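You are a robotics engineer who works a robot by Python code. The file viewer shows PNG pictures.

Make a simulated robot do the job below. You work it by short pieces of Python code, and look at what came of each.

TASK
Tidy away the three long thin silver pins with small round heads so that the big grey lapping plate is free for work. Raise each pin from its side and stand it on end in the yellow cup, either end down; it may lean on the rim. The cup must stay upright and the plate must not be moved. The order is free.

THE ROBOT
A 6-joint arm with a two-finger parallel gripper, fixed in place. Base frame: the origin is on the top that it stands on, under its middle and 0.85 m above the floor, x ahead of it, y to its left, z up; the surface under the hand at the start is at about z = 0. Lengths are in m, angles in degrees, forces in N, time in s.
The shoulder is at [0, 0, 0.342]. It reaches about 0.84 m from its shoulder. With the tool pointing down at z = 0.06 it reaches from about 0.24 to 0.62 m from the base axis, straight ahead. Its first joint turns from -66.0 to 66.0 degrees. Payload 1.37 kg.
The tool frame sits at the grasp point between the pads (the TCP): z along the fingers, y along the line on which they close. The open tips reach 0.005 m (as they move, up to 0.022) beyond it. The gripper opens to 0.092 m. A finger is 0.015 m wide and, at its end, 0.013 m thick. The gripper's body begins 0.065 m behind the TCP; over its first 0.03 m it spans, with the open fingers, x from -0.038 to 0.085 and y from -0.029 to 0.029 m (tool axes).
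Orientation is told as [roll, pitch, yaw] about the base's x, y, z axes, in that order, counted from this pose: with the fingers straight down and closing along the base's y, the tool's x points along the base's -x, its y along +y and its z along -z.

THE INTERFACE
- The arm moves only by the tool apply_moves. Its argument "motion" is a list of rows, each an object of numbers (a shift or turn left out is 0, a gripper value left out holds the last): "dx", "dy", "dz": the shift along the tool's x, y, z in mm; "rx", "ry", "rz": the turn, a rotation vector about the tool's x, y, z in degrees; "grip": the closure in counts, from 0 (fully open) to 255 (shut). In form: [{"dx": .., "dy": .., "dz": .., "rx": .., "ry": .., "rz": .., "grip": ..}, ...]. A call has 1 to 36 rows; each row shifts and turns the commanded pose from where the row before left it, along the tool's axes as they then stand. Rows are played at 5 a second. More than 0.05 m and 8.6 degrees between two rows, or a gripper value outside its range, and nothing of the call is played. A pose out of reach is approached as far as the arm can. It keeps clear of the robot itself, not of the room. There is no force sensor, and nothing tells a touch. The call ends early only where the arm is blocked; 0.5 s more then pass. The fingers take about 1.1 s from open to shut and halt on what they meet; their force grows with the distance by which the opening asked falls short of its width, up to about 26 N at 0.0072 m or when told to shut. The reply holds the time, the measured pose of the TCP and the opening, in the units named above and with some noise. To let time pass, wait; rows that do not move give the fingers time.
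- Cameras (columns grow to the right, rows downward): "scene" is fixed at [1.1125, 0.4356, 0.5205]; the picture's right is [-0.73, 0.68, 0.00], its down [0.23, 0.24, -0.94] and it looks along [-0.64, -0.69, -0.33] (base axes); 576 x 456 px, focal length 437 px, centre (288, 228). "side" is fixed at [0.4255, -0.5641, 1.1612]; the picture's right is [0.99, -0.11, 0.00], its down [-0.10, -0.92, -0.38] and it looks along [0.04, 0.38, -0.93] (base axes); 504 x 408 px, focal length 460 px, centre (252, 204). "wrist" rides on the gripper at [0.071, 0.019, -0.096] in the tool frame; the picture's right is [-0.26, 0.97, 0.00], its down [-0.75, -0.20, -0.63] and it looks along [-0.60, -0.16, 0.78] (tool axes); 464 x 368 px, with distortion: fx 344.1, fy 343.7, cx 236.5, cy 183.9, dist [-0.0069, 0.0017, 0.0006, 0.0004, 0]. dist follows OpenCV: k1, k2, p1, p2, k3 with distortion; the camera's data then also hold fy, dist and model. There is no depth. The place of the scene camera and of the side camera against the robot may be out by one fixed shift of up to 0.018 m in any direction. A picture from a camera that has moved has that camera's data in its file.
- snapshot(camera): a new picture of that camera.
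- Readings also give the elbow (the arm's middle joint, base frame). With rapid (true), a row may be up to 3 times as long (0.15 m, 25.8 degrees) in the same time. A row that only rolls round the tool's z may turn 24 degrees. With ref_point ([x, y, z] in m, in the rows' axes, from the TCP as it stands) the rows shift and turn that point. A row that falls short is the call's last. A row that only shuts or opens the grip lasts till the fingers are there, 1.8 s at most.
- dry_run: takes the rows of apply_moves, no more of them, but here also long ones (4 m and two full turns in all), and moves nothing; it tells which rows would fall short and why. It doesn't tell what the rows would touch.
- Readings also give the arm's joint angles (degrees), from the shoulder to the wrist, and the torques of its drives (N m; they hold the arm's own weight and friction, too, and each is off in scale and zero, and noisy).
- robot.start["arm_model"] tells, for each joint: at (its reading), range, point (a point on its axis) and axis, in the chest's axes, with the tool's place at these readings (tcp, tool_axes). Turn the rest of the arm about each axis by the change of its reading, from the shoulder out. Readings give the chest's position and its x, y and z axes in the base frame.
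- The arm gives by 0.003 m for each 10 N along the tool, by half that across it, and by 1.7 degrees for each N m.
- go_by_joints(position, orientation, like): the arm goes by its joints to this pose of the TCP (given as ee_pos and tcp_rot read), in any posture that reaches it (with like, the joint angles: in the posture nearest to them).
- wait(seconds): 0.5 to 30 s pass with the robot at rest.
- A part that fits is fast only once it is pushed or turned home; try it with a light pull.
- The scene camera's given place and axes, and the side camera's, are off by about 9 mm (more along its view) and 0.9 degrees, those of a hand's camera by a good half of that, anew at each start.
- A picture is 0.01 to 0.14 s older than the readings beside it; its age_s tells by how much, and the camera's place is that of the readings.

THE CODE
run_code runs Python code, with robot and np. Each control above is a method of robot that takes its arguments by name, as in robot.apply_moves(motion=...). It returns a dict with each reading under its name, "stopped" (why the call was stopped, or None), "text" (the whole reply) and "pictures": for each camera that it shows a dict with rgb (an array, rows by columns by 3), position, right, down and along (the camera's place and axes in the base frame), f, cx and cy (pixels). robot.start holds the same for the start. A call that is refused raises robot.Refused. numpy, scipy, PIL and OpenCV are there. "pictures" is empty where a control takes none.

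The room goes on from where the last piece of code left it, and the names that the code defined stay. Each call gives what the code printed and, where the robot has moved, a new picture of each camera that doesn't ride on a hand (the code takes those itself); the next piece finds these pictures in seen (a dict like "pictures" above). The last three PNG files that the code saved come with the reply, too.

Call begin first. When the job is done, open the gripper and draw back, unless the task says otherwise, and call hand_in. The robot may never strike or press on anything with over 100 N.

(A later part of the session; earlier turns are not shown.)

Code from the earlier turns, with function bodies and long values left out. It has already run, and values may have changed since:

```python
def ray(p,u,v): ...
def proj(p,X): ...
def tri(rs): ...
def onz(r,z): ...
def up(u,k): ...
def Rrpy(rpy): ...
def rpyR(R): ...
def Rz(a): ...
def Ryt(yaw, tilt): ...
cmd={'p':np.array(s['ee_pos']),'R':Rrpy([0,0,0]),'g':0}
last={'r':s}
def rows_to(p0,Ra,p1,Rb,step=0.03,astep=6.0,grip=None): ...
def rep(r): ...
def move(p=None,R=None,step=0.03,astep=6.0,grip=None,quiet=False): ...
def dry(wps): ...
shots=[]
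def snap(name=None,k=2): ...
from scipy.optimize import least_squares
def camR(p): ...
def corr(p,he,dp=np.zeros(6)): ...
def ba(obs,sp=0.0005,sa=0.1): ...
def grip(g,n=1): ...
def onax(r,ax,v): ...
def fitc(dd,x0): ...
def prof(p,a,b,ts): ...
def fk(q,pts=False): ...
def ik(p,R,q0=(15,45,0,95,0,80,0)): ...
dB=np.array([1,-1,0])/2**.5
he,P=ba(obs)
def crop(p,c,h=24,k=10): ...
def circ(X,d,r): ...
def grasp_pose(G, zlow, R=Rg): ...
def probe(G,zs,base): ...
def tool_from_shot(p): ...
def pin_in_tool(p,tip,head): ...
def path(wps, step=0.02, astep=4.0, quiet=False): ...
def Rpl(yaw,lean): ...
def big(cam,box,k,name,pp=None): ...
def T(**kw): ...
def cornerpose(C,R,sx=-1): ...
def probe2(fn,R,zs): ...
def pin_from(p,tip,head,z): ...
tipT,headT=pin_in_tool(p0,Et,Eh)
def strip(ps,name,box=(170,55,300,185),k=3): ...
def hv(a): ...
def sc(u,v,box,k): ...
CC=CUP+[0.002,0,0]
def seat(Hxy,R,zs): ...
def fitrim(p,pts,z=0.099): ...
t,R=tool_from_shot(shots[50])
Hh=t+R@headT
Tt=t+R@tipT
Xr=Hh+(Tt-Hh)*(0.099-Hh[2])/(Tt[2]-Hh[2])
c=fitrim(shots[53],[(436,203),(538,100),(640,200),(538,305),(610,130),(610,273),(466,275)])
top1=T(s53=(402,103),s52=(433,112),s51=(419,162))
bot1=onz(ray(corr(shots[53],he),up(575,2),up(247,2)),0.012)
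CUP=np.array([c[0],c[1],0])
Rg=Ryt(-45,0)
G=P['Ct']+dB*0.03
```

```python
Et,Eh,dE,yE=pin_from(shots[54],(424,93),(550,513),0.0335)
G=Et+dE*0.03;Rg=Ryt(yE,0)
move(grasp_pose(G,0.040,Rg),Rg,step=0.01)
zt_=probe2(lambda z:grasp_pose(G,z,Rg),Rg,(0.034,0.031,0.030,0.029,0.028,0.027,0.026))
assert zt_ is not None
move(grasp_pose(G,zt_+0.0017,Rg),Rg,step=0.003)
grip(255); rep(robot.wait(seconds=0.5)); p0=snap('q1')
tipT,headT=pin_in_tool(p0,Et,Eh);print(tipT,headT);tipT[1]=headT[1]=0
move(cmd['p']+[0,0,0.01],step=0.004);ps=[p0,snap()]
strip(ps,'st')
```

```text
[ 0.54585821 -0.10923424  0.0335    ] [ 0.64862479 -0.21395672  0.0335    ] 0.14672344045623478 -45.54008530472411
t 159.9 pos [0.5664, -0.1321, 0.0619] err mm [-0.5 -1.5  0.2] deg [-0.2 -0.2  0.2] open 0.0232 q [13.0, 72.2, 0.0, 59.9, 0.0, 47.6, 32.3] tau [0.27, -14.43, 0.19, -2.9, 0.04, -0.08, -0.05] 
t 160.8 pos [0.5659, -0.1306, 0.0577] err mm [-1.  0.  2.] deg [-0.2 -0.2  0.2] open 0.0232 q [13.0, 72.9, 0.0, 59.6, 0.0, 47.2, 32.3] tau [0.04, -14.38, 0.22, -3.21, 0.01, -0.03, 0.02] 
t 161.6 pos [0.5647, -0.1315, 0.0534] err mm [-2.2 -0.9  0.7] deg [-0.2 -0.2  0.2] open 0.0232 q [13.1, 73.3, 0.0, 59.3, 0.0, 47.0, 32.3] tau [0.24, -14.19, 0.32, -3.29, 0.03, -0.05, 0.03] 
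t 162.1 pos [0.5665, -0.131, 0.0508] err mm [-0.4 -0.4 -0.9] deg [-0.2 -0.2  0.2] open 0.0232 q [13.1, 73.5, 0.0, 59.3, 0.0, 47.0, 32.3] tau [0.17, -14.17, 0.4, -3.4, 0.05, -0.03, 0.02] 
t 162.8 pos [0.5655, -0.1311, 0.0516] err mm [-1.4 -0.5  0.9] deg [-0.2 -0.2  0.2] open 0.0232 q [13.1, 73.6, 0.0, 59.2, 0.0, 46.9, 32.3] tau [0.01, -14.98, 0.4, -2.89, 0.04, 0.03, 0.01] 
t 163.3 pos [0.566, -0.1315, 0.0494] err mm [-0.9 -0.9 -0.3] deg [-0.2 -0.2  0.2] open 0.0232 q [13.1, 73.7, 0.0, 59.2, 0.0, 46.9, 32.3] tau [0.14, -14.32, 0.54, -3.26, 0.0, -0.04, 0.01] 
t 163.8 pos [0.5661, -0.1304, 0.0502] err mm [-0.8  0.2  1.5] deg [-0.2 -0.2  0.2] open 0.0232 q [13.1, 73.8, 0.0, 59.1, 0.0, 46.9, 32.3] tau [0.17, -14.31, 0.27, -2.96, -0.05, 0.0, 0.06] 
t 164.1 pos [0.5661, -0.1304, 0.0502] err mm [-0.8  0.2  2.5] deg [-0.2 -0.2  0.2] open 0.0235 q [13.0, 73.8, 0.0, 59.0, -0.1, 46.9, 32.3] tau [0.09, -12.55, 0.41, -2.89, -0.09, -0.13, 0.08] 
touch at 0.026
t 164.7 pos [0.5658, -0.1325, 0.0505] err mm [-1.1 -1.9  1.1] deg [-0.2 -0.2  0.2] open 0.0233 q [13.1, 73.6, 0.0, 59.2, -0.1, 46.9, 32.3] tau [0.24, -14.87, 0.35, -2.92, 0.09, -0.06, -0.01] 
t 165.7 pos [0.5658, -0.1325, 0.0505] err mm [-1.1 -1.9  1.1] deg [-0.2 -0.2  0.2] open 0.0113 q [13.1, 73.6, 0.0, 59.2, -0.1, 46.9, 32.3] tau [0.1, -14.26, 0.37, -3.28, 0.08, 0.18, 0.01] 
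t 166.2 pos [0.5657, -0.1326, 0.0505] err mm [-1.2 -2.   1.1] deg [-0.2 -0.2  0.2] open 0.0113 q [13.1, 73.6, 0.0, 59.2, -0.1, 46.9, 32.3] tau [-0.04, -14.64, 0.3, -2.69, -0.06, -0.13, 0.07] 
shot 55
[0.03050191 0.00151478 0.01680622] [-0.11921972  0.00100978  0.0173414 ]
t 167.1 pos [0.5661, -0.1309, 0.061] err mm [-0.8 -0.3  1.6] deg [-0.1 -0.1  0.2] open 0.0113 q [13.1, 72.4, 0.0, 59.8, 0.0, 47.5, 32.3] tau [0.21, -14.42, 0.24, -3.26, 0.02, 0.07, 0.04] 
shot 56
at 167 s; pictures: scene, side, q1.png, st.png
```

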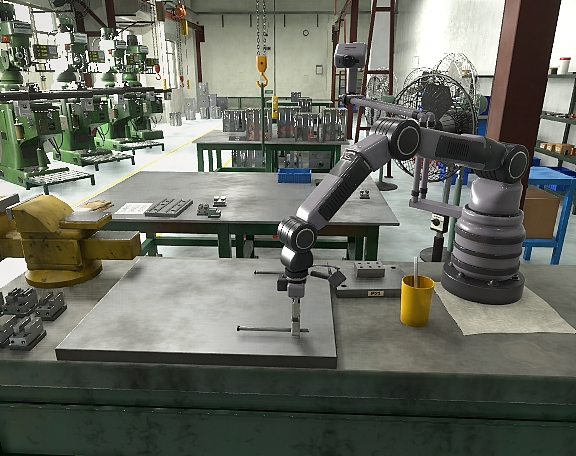

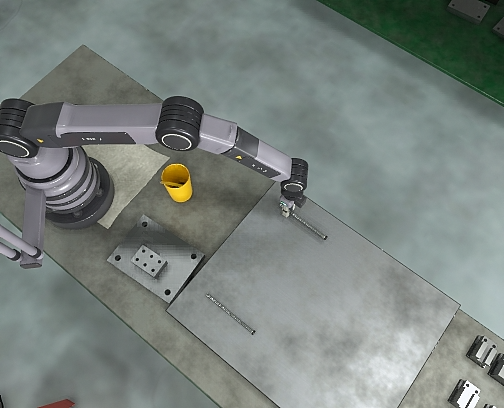

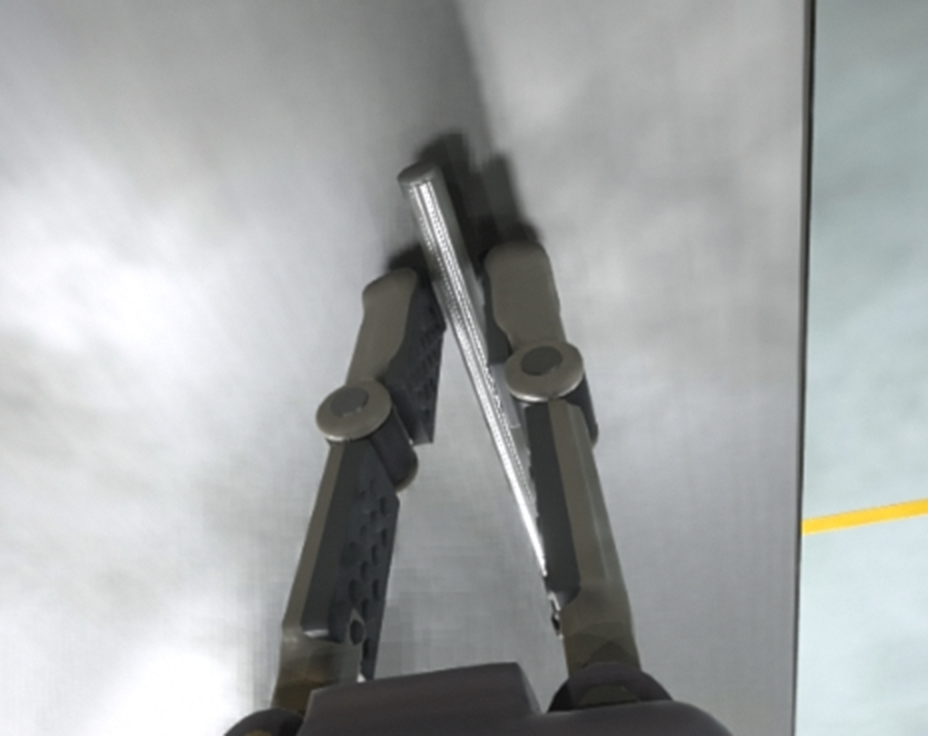

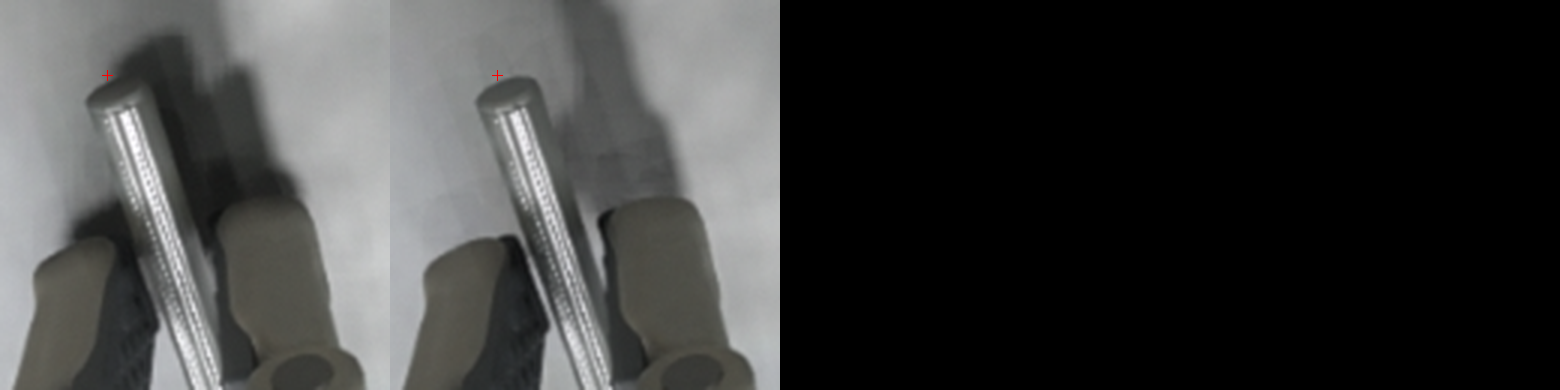

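```python
tipT=np.array([0.028,0,0.016]);headT=np.array([-0.1205,0,0.0165])
inpins=[(np.array([0.0120,0.0125,0.008]),top1-CUP)]
def segd(X,a,b):
    d=b-a;t=np.clip((X-a)@d/(d@d),0,1);return np.linalg.norm(X-(a+t[:,None]*d),axis=1)
def boxd(Xt,lo,hi): return np.linalg.norm(np.maximum(0,np.maximum(lo-Xt,Xt-hi)),axis=1)
ts=np.linspace(0,1,60)[:,None]
def clear(H,yaw,lean,pins=None):
    pins=pins or inpins
    R=Rpl(yaw,lean);t=H-R@headT;X=H+(t+R@tipT-H)*ts
    cp=min(segd(X,a,b).min() for a,b in pins)-0.012
    m=X[:,2]<0.101
    cw=((0.0275+0.006*X[m,2]/0.099)-np.linalg.norm(X[m,:2],axis=1)).min()-0.006 if m.any() else 1
    Y=np.vstack([a+(b-a)*ts for a,b in pins]);Yt=(Y-t)@R
    cf_=min(boxd(Yt,np.array([-.008,-.023,-.008]),np.array([.008,.023,.022])).min(),boxd(Yt,np.array([-.012,-.031,-.07]),np.array([.012,.031,-.003])).min())-0.006
    return cp,cw,cf_
def search(yaws,pins=None,n=12):
    out=[]
    for yaw in yaws:
        for lean in (14,16,18,20,22):
            for hx in np.arange(-0.02,0.021,0.002):
                for hy in np.arange(-0.02,0.021,0.002):
                    if not 0.012<np.hypot(hx,hy)<0.0195: continue
                    if np.array([hx,hy,0])@hv(yaw)<0.004: continue
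                    cp,cw,cf_=clear(np.array([hx,hy,0.008]),yaw,lean,pins)
                    out.append((min(cp,cw,cf_*0.6),yaw,lean,hx,hy,cp,cw,cf_))
    out.sort(reverse=True);shown=set()
    for o in out:
        if (o[1],o[2]) in shown: continue
        shown.add((o[1],o[2]))
        rimp=np.array([o[3],o[4],0])-hv(o[1])*0.091*np.tan(np.radians(o[2]))
        print('yaw',o[1],'lean',o[2],'head',np.round(np.array(o[3:5])*1000),'clear',np.round(np.array(o[5:])*1000,1),'rim r',round(np.linalg.norm(rimp)*1000,1),'az',round(np.degrees(np.arctan2(rimp[1],rimp[0]))))
        if len(shown)>=n: break
search((-60,-45,-30,-15,0,15,30),n=20)
```

```text
yaw 30 lean 14 head [18. -6.] clear [2.5 3.  5.8] rim r 17.4 az -95
yaw 30 lean 16 head [18. -6.] clear [1.3 3.  2. ] rim r 19.6 az -104
yaw 15 lean 14 head [-0. 18.] clear [1.  2.5 4.6] rim r 25.0 az 151
yaw 15 lean 16 head [-0. 16.] clear [0.2 0.7 2.6] rim r 26.8 az 160
yaw -60 lean 14 head [18. -6.] clear [0.1 3.  8.2] rim r 15.2 az 64
yaw -60 lean 16 head [18. -6.] clear [-0.6  3.   8.5] rim r 17.3 az 73
yaw 15 lean 18 head [ 2. 18.] clear [-0.7 -0.7  3.8] rim r 28.5 az 159
yaw -45 lean 14 head [18. -6.] clear [-0.9  3.   9.3] rim r 10.2 az 79
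yaw 30 lean 18 head [18. -6.] clear [-0.5  3.  -1.9] rim r 22.1 az -110
yaw -60 lean 18 head [18. -6.] clear [-1.4  3.   8.9] rim r 19.9 az 81
yaw 0 lean 14 head [18. -6.] clear [-1.6  3.   3.4] rim r 7.6 az -128
yaw -30 lean 14 head [18. -6.] clear [-1.6  3.   6.7] rim r 5.6 az 107
yaw -45 lean 16 head [18. -6.] clear [-1.9  3.   6.9] rim r 12.5 az 92
yaw -15 lean 14 head [18. -6.] clear [-1.9  3.  -0.2] rim r 3.9 az -178
yaw -60 lean 20 head [18. -6.] clear [-2.1  3.   9.3] rim r 22.7 az 86
yaw 15 lean 20 head [ 4. 18.] clear [-2.3 -2.1  3.2] rim r 29.5 az 161
yaw -60 lean 22 head [18. -6.] clear [-2.8  1.9  9.8] rim r 25.8 az 91
yaw -45 lean 18 head [18. -6.] clear [-2.8  3.   5.3] rim r 15.2 az 101
yaw -30 lean 16 head [18. -6.] clear [-2.9  3.   6.8] rim r 8.4 az 123
yaw 30 lean 20 head [-2. 18.] clear [ 2.8 -3.3 -4.5] rim r 30.7 az 177
at 167 s; pictures: none, as the robot has not moved
```

```python
def search(yaws,pins=None,n=12,leans=(16,18,20,22),hmin=-0.004):
    out=[]
    for yaw in yaws:
        for lean in leans:
            for hx in np.arange(-0.02,0.021,0.002):
                for hy in np.arange(-0.02,0.021,0.002):
                    if not 0.012<np.hypot(hx,hy)<0.0195: continue
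                    if np.array([hx,hy,0])@hv(yaw)<hmin: continue
                    cp,cw,cf_=clear(np.array([hx,hy,0.008]),yaw,lean,pins)
                    out.append((min(cp,cw,cf_*0.6),yaw,lean,hx,hy,cp,cw,cf_))
    out.sort(reverse=True);shown=set()
    for o in out:
        if (o[1],o[2]) in shown: continue
        shown.add((o[1],o[2]))
        rimp=np.array([o[3],o[4],0])-hv(o[1])*0.091*np.tan(np.radians(o[2]))
        print('yaw',o[1],'lean',o[2],'head',np.round(np.array(o[3:5])*1000),'clear',np.round(np.array(o[5:])*1000,1),'rim r',round(np.linalg.norm(rimp)*1000,1),'az',round(np.degrees(np.arctan2(rimp[1],rimp[0]))))
        if len(shown)>=n: break
search((-95,-85,-75),n=12)
print([ik(CUP+[0.012,0.0,z],Rpl(-85,l)) for z,l in ((0.13,20),(0.26,12))])
ps=[p0]
path([([0.56,-0.24,0.045],Rpl(-48,90))],step=0.008,astep=2.5); ps.append(snap())
path([([0.46,-0.23,0.045],Rpl(-55,50))],step=0.008,astep=2.5); ps.append(snap())
path([([0.38,-0.16,0.045],Rpl(-75,22))],step=0.008,astep=2.5); ps.append(snap())
strip(ps,'st')
```

```text
yaw -95 lean 16 head [ 16. -10.] clear [2.8 3.1 4.9] rim r 24.3 az 41
yaw -85 lean 16 head [ 16. -10.] clear [1.6 3.1 6.6] rim r 21.1 az 49
yaw -95 lean 18 head [ 14. -12.] clear [1.6 3.5 3.6] rim r 24.1 az 46
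yaw -85 lean 18 head [ 16. -10.] clear [1.1 3.1 7.2] rim r 23.6 az 55
yaw -75 lean 16 head [18. -6.] clear [ 0.7  3.  10. ] rim r 22.3 az 60
yaw -85 lean 20 head [ 16. -10.] clear [0.6 1.  7.9] rim r 26.5 az 60
yaw -95 lean 20 head [ 14. -12.] clear [1.2 0.5 4.2] rim r 26.9 az 51
yaw -75 lean 18 head [18. -6.] clear [ 0.2  2.9 10.5] rim r 24.8 az 65
yaw -95 lean 22 head [ 12. -14.] clear [-0.1  0.5  3. ] rim r 27.3 az 56
yaw -75 lean 20 head [18. -6.] clear [-0.3 -0.2 11.1] rim r 27.6 az 70
yaw -85 lean 22 head [ 14. -12.] clear [-1.   0.9  6.4] rim r 26.9 az 66
yaw -75 lean 22 head [ 16. -10.] clear [-1.5  1.4  8.6] rim r 26.3 az 76
[(array([ 34.,  63.,   0., 115.,  51.,  71.,   2.]), np.float64(0.0)), (array([ 34.,  47.,   0., 119.,  49.,  87.,  11.]), np.float64(0.0))]
t 170.0 pos [0.478, -0.151, 0.0623] err mm [-1.4 -0.5  0.8] deg [-0.4 -0.1  0.3] open 0.0113 q [17.4, 62.1, 0.0, 87.0, -0.5, 30.9, 30.8] tau [-0.46, -13.0, 0.34, -2.65, -0.06, 0.03, 0.07] 
shot 57
t 173.9 pos [0.4117, -0.1639, 0.1364] err mm [-1.4 -0.8  1.3] deg [-0.4 -0.1  0.3] open 0.0113 q [28.7, 64.2, 0.0, 72.7, 16.5, 80.1, 17.9] tau [-0.16, -13.78, 0.31, -2.19, 0.24, 0.58, 0.03] 
shot 58
t 177.0 pos [0.3709, -0.1302, 0.1636] err mm [-1.4  1.   0.7] deg [-0.1 -0.2  0.2] open 0.0113 q [36.1, 66.3, 0.0, 81.3, 35.5, 93.9, 19.5] tau [0.06, -12.79, 0.35, -2.0, 0.34, 0.91, -0.02] 
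shot 59
at 177 s; pictures: scene, side, st.png
```

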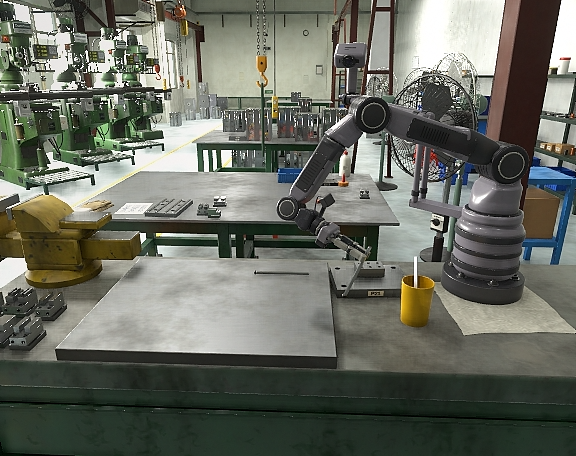

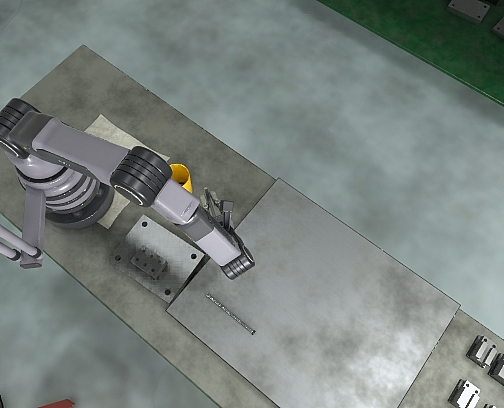

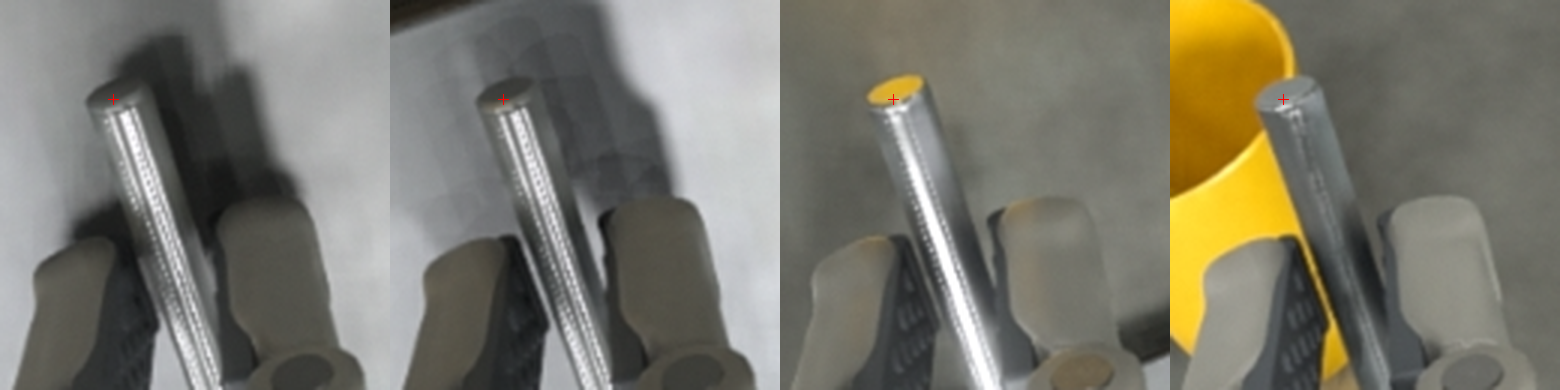

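```python
def chk(wps,pins=None):
    for (H0,y0,l0),(H1,y1,l1) in zip(wps[:-1],wps[1:]):
        print(np.round(np.min([clear(np.array(H0)*(1-f)+np.array(H1)*f,y0*(1-f)+y1*f,l0*(1-f)+l1*f,pins) for f in np.linspace(0,1,12)],0)*1000,1))
W=[([0.013,-0.003,0.135],-90,13),([0.015,-0.007,0.06],-90,13),([0.016,-0.010,0.02],-90,15),([0.016,-0.010,0.008],-90,16),([0.016,-0.010,0.008],-90,19)]
chk(W)
ps=[p0]
path([([0.365,-0.10,0.135],Rpl(-85,20))],step=0.008,astep=2.5); ps.append(snap())
assert last['r']['opening']>0.008
path([(CUP+W[0][0],Rpl(*W[0][1:]))],step=0.006,astep=2); ps.append(snap('r0'))
assert last['r']['opening']>0.008
path([(CUP+[0.0135,-0.004,0.085],Rpl(-90,13))],step=0.006,astep=2); ps.append(snap('r1'))
strip(ps,'st')
```

```text
[ 7.9  8.6 33.9]
[4.  3.8 9.8]
[2.2 3.1 6. ]
[1.5 0.7 6. ]
t 180.3 pos [0.3606, -0.0739, 0.2544] err mm [-2.2  0.5  0.5] deg [-0.2 -0.   0.3] open 0.0113 q [34.1, 49.4, 0.0, 101.4, 46.5, 89.3, 22.2] tau [-0.02, -11.13, 0.3, -1.83, 0.41, 0.91, 0.04] 
shot 60
t 184.1 pos [0.2951, -0.0162, 0.2556] err mm [-1.9  0.7 -0.5] deg [-0.2 -0.1  0.4] open 0.0113 q [34.7, 45.6, 0.0, 123.4, 53.5, 83.2, 8.9] tau [-0.5, -10.15, 0.24, -0.21, 0.07, 0.86, 0.03] 
shot 61
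t 186.2 pos [0.2962, -0.0176, 0.2065] err mm [-1.3  0.3  0.4] deg [-0.1 -0.1  0.3] open 0.0113 q [34.8, 53.8, 0.0, 121.2, 54.0, 79.7, 4.1] tau [-0.08, -10.71, 0.46, -0.18, 0.14, 0.83, -0.01] 
shot 62
at 186 s; pictures: scene, side, r0.png, r1.png, st.png
```

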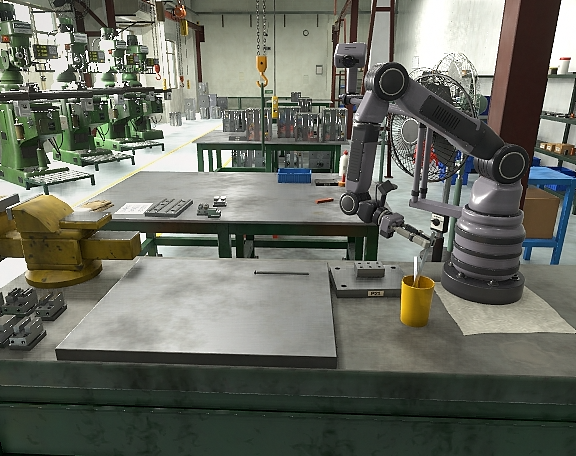

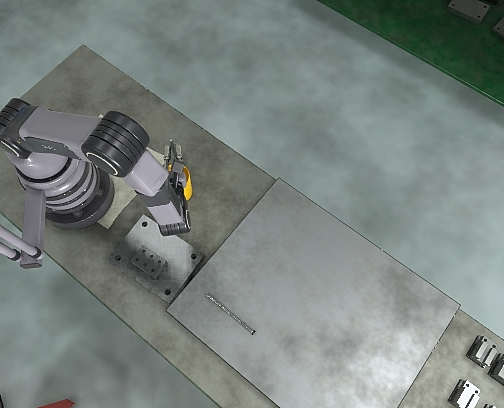

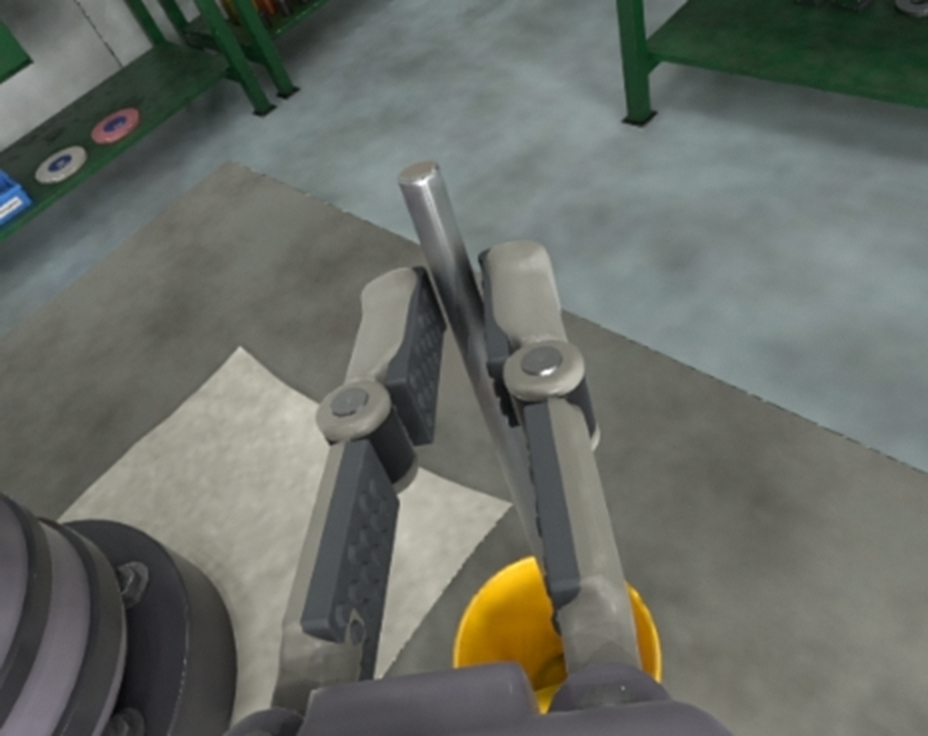

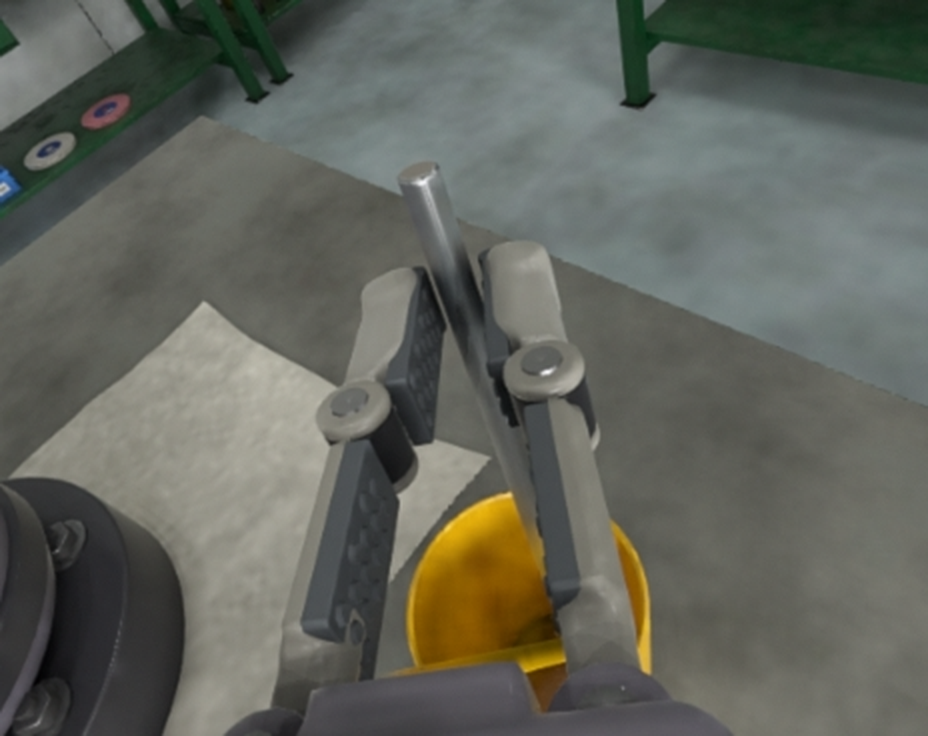

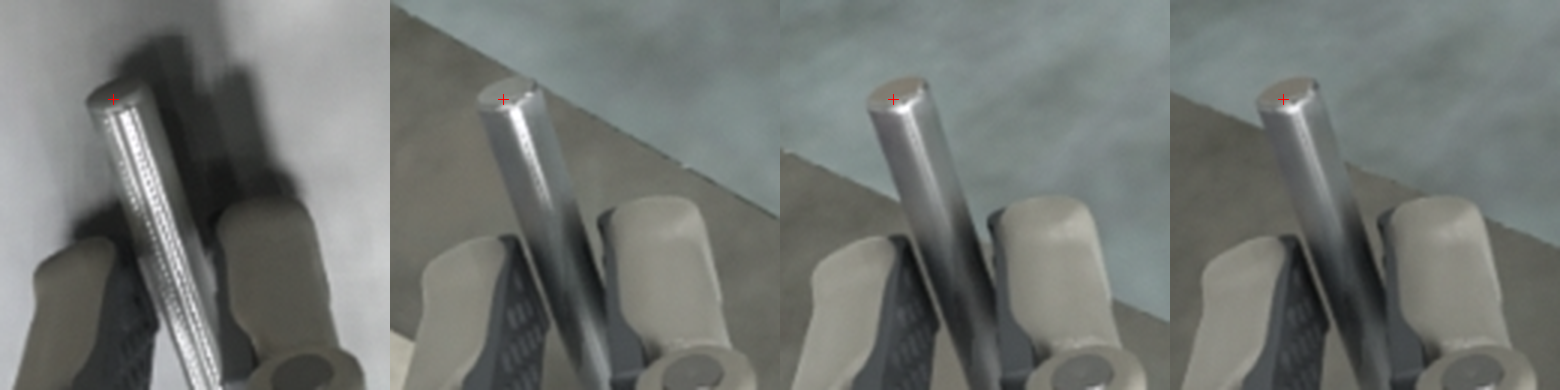

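```python
def rel(p,pts):
    c=fitrim(p,pts);t,R=tool_from_shot(p);Hh=t+R@headT;cmdH=p['cp']+p['cR']@headT
    print('head rel',Hh[:2]-c[:2],Hh[2],'wanted',cmdH-CUP);return (cmdH-CUP)[:2]-(Hh[:2]-c[:2])
e1=rel(shots[62],[(406,610),(413,660),(440,531),(505,492),(620,529),(650,600)])
e0=rel(shots[61],[(453,655),(477,593),(528,556),(635,588),(662,660)])
print(e0,e1)
CC=CUP+[*((e0+e1)/2),0]
for Hh,y,l in (([0.015,-0.007,0.06],-90,13),([0.0155,-0.0085,0.04],-90,14),([0.016,-0.010,0.02],-90,15)):
    path([(CC+Hh,Rpl(y,l))],step=0.005,astep=2)
snap('r2');big('scene',(350,220,470,340),6,'sc');
```

```text
rim [ 0.28414562 -0.02251206  0.03610056] [ 0.  -0.1 -0.   0.1 -0.1  0.1]
head rel [ 0.01154029 -0.00630021] 0.08507974683483138 wanted [ 0.0135 -0.004   0.085 ]
rim [ 0.28455288 -0.02266762  0.03610598] [ 0.2 -0.3  0.1  0.1 -0.1]
head rel [ 0.01076492 -0.00450741] 0.13366925098899615 wanted [ 0.013 -0.003  0.135]
[0.00223508 0.00150741] [0.00195971 0.00230021]
t 187.9 pos [0.3003, -0.019, 0.1798] err mm [-0.8 -0.  -1.3] deg [-0.2 -0.1  0.3] open 0.0113 q [34.6, 58.0, 0.0, 118.9, 54.5, 78.5, 2.5] tau [0.39, -10.13, 0.34, -0.37, -0.03, 0.88, -0.04] 
t 189.1 pos [0.2997, -0.0212, 0.1602] err mm [-1.9 -2.8 -0.7] deg [ 0.1 -0.1  0.3] open 0.0113 q [34.6, 61.1, 0.0, 117.4, 54.8, 76.9, 1.1] tau [0.36, -10.93, 0.32, 0.2, -0.05, 0.88, 0.02] 
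t 190.6 pos [0.3004, -0.0181, 0.1412] err mm [-1.7 -0.4  0.5] deg [-0.3 -0.1  0.4] open 0.0113 q [34.2, 63.6, 0.0, 116.4, 55.5, 74.6, -0.1] tau [0.57, -10.51, 0.3, 0.13, -0.04, 0.87, -0.04] 
shot 63
at 191 s; pictures: scene, side, r2.png, sc.png
```

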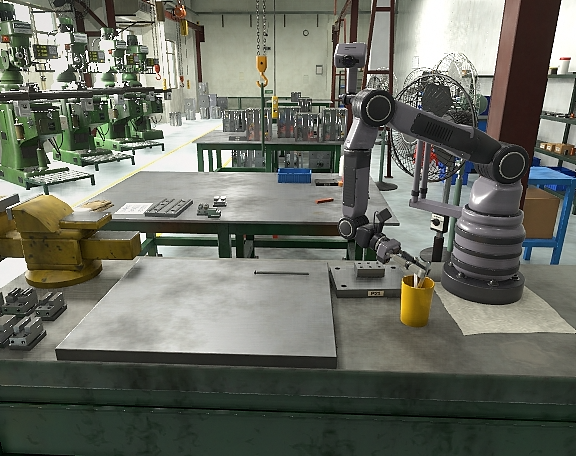

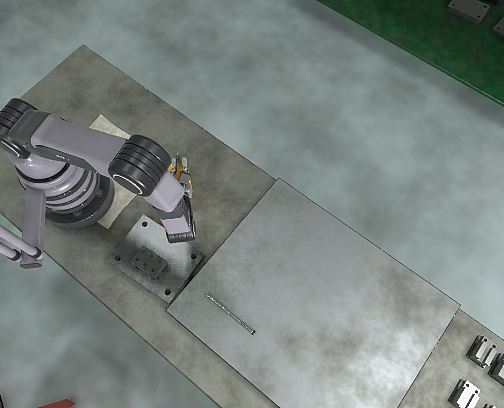

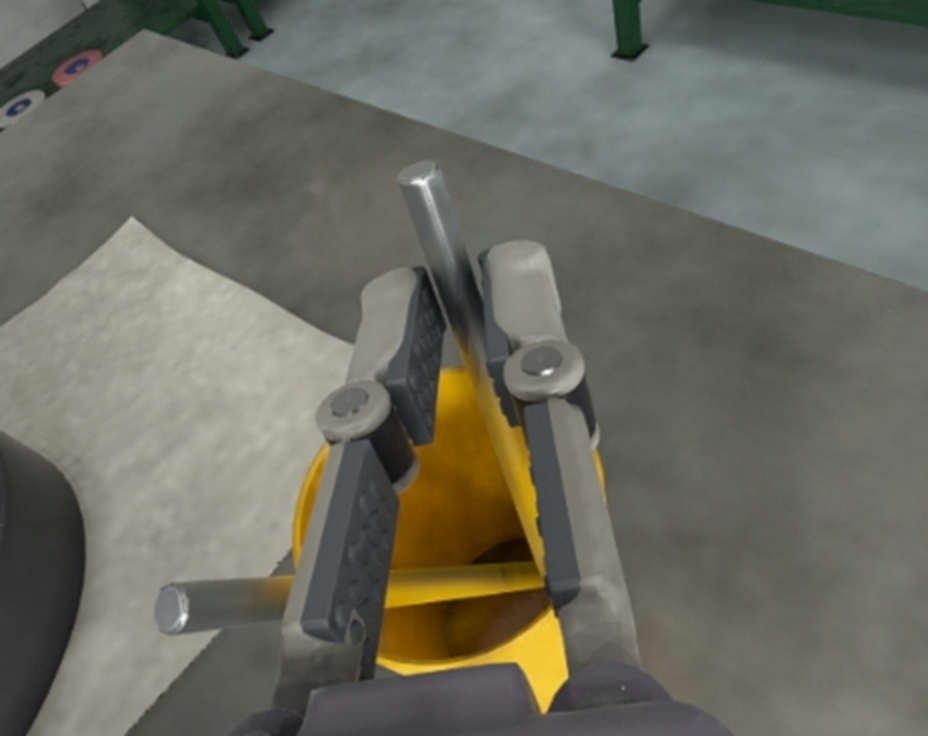

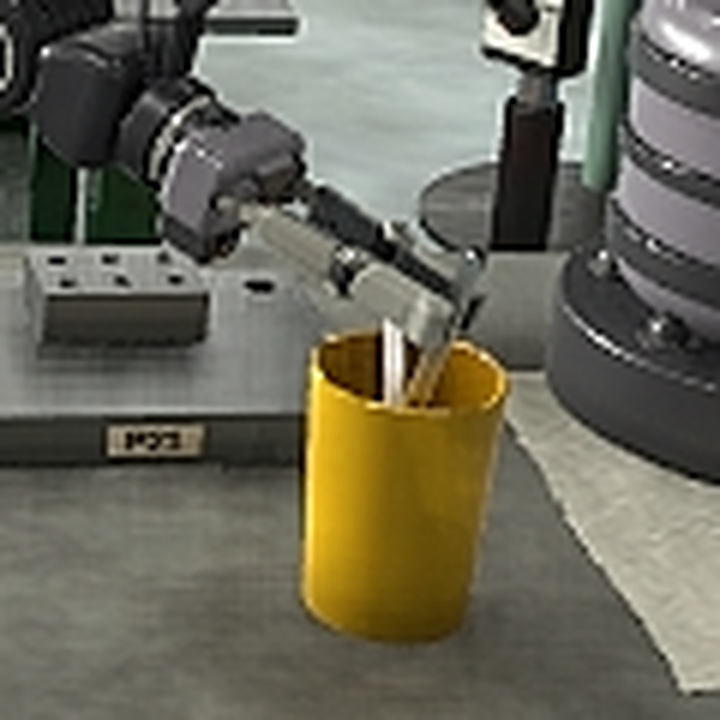

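```python
zf=seat(CC+[0.016,-0.010,0],Rpl(-90,17),(0.014,0.0115,0.0095,0.008,0.0065,0.005))
assert zf is not None
path([(CC+[0.016,-0.010,zf+0.002],Rpl(-90,19))],step=0.003,astep=1)
grip(205);rep(robot.wait(seconds=1.0));snap('r3');big('scene',(350,220,470,340),6,'sc');
```

```text
t 191.3 pos [0.3013, -0.015, 0.1342] err mm [-0.8 -1.5  0.1] deg [-0.2 -0.2 -0.3] open 0.0113 q [33.5, 63.6, 0.0, 117.2, 56.9, 72.2, -1.0] tau [0.09, -10.95, 0.38, 0.5, 0.05, 0.84, -0.06] 
t 191.7 pos [0.3021, -0.0137, 0.1313] err mm [ 0.  -0.2 -0.3] deg [-0.2 -0.2 -0.2] open 0.0113 q [33.5, 64.0, 0.0, 117.1, 57.0, 72.2, -1.1] tau [0.11, -10.7, 0.28, 0.19, 0.04, 0.85, -0.03] 
t 192.2 pos [0.3003, -0.013, 0.1287] err mm [-1.8  0.5 -0.9] deg [-0.1 -0.2 -0.3] open 0.0113 q [33.5, 64.4, 0.0, 116.9, 57.0, 72.1, -1.3] tau [0.06, -11.02, 0.46, 0.09, 0.03, 0.91, -0.02] 
t 192.7 pos [0.3013, -0.014, 0.1285] err mm [-0.8 -0.5  0.4] deg [-0.1 -0.2 -0.3] open 0.0113 q [33.5, 64.6, 0.0, 116.8, 57.1, 72.0, -1.4] tau [-0.01, -10.66, 0.19, 0.07, 0.01, 0.89, -0.03] 
t 193.1 pos [0.3006, -0.0144, 0.1282] err mm [-1.5 -0.9  1.6] deg [-0.1 -0.2 -0.3] open 0.0113 q [33.5, 64.8, 0.0, 116.7, 57.1, 72.0, -1.4] tau [0.09, -11.19, 0.36, 0.3, 0.02, 0.65, 0.02] 
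t 193.4 pos [0.3007, -0.0144, 0.1281] err mm [-1.4 -0.9  3. ] deg [-0.1 -0.2 -0.3] open 0.0113 q [33.5, 64.8, 0.0, 116.7, 57.1, 72.0, -1.4] tau [0.19, -9.22, 0.38, -0.26, 0.03, 0.0, -0.05] 
floor at 0.005
t 194.3 pos [0.3015, -0.0104, 0.1276] err mm [-0.6 -1.   1.3] deg [-0.1 -0.1  0. ] open 0.0113 q [32.7, 63.8, 0.0, 117.9, 58.0, 70.0, -1.7] tau [-0.21, -10.74, 0.23, 0.6, 0.0, 0.86, 0.04] 
t 194.9 pos [0.3015, -0.0104, 0.1277] err mm [-0.6 -1.   1.4] deg [-0.1 -0.1 -0.1] open 0.0178 q [32.7, 63.8, 0.0, 117.9, 58.0, 70.0, -1.7] tau [0.11, -10.65, 0.24, 0.43, -0.03, 0.8, 0.03] 
t 195.9 pos [0.3015, -0.0104, 0.1276] err mm [-0.6 -1.   1.3] deg [-0.1 -0.1  0. ] open 0.0178 q [32.7, 63.8, 0.0, 117.9, 58.0, 70.0, -1.7] tau [0.13, -10.71, 0.29, 0.25, 0.0, 0.8, -0.01] 
shot 64
at 196 s; pictures: scene, side, r3.png, sc.png
```

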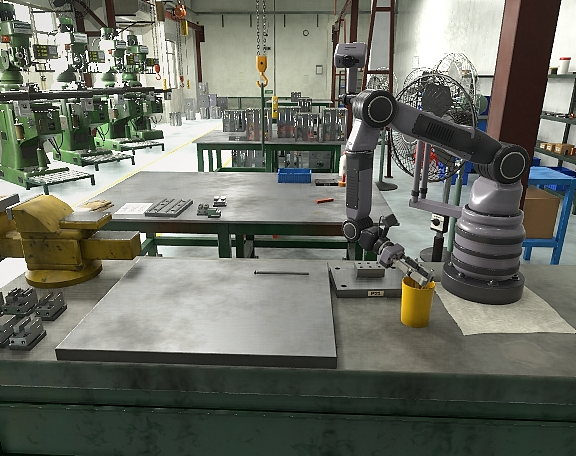

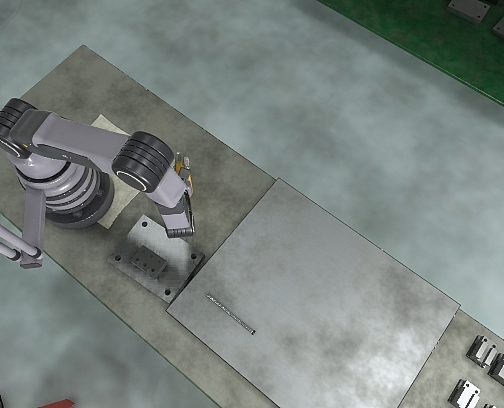

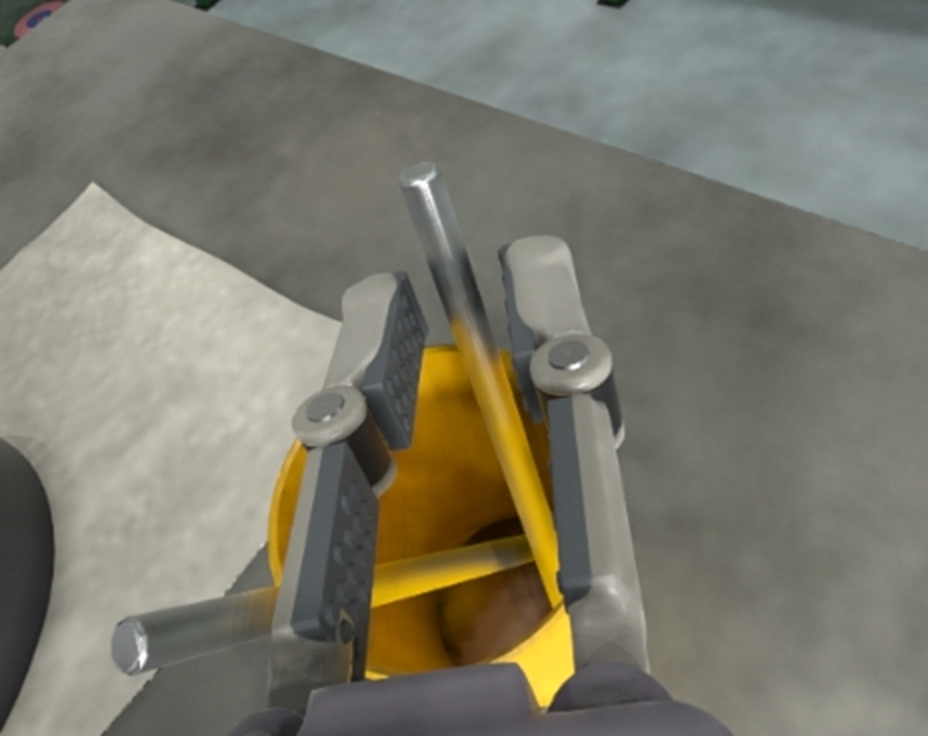

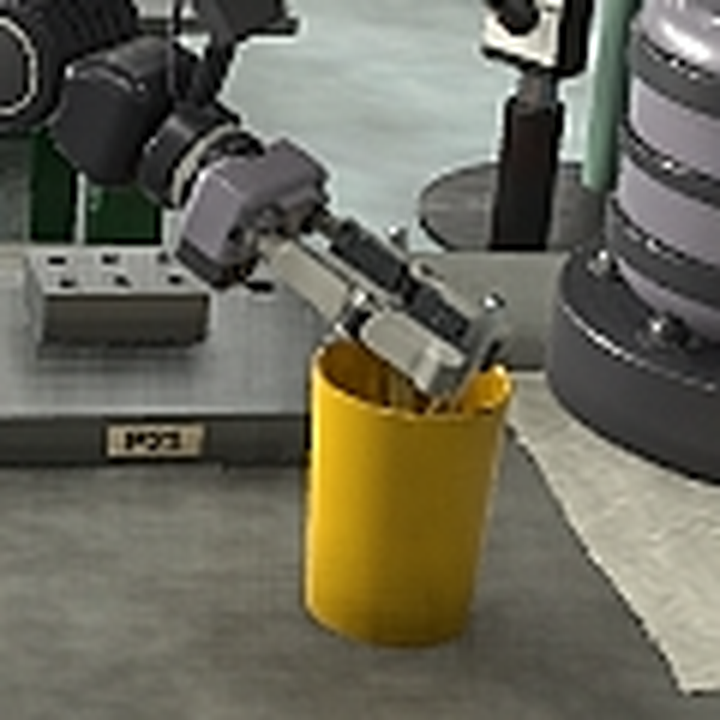

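```python
move(cmd['p']-cmd['R'][:,2]*0.025+[0,0,0.008],step=0.005); snap('s0')
move(cmd['p']+[0.005,-0.01,0.09],step=0.015,quiet=True)
move([0.33,-0.04,0.24],Ryt(0,-35)); grip(0); snap('s1')
big('scene',(350,220,470,340),6,'sc');
```

```text
t 197.4 pos [0.3015, -0.0339, 0.1434] err mm [-0.6 -0.9  1. ] deg [-0.1 -0.1 -0.2] open 0.0178 q [35.8, 61.3, 0.0, 116.5, 53.8, 72.2, 1.8] tau [-0.03, -11.04, 0.25, -0.04, 0.02, 0.83, 0.04] 
shot 65
t 202.8 pos [0.3296, -0.0393, 0.2412] err mm [-0.4  0.7  1.2] deg [-0.2 -0.1  0.2] open 0.0178 q [5.1, 38.3, 0.0, 104.1, -3.2, 72.5, -3.2] tau [-0.13, -10.16, 0.34, -2.0, -0.08, 0.4, -0.03] 
t 204.1 pos [0.3295, -0.0393, 0.2411] err mm [-0.5  0.7  1.1] deg [-0.2 -0.1  0.3] open 0.092 q [5.0, 38.3, 0.0, 104.1, -3.3, 72.5, -3.2] tau [0.0, -10.15, 0.33, -2.05, 0.01, 0.47, 0.02] 
shot 66
at 204 s; pictures: scene, side, s0.png, s1.png, sc.png
```

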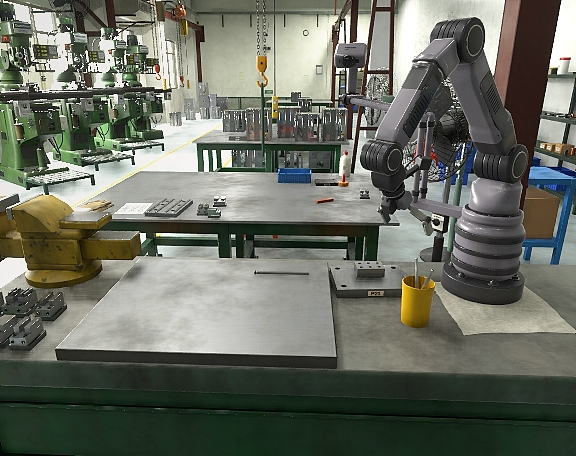

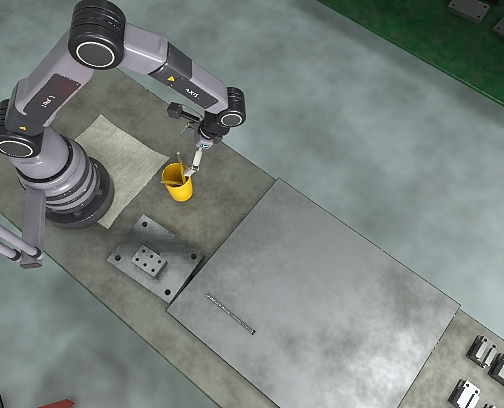

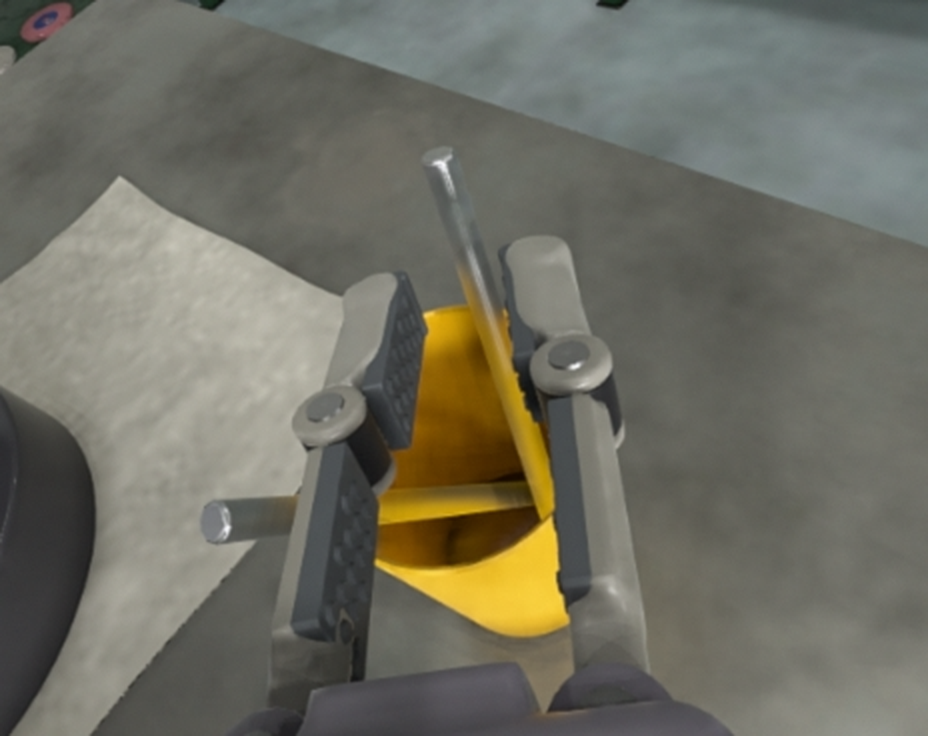

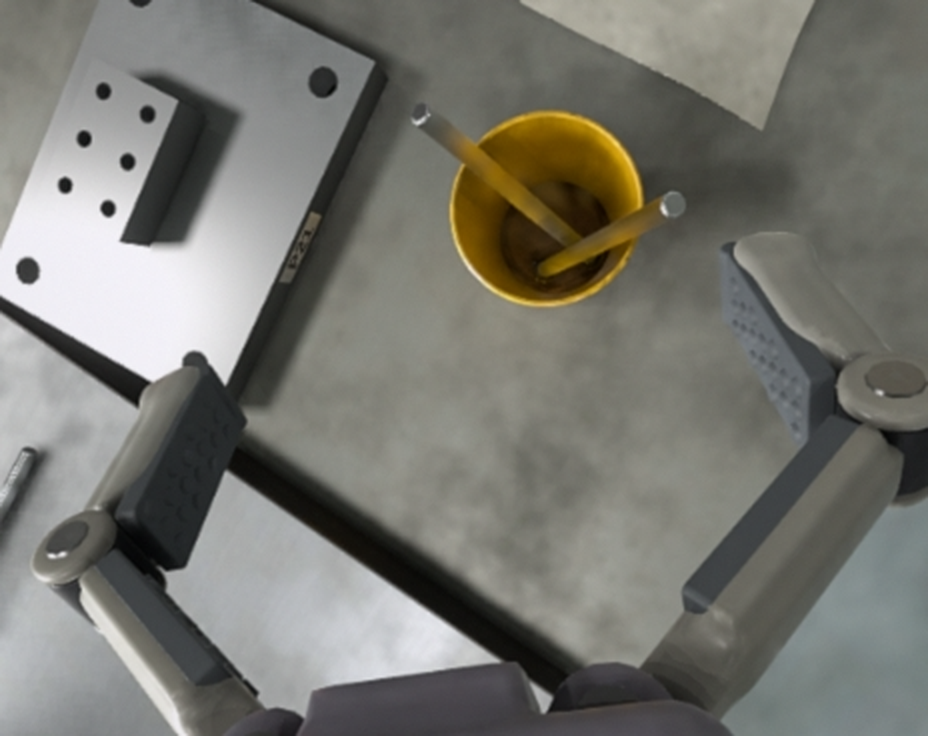

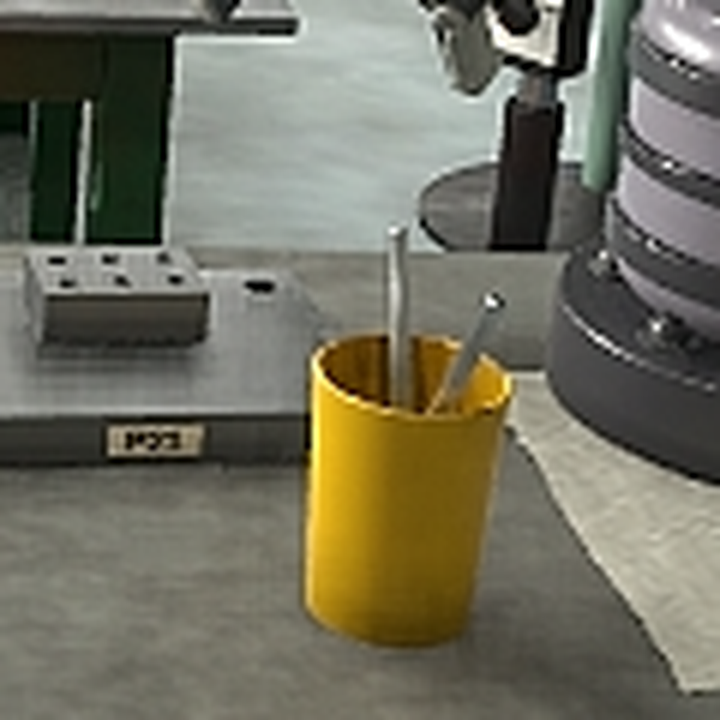

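```python
move([0.30,-0.07,0.24],Ryt(0,-30)); snap('s2',3)
c=fitrim(shots[66],[(449,210),(547,110),(645,200),(547,307),(616,140),(616,277),(477,277)])
top1=T(s66=(420,114),s65=(214,522),s64=(129,646))
top2=T(s66=(673,205),s65=(438,156),s64=(419,174))
```

```text
t 205.0 pos [0.2997, -0.0701, 0.2422] err mm [-0.3 -0.1  2.2] deg [-0.2 -0.2  0.2] open 0.092 q [10.0, 32.8, 0.0, 113.4, -5.7, 63.5, -6.2] tau [0.27, -8.76, 0.4, -2.12, -0.11, 0.51, 0.02] 
shot 67
rim [ 0.28510941 -0.02129017  0.03594938] [ 0.3  0.3  0.3  0.  -0.6  0.2 -0.5]
[ 0.2526 -0.0523  0.139 ] [0.8 0.5 1.1]
[0.3003 0.0164 0.1465] [0.4 0.4 0.4]
at 205 s; pictures: scene, side, s2.png
```

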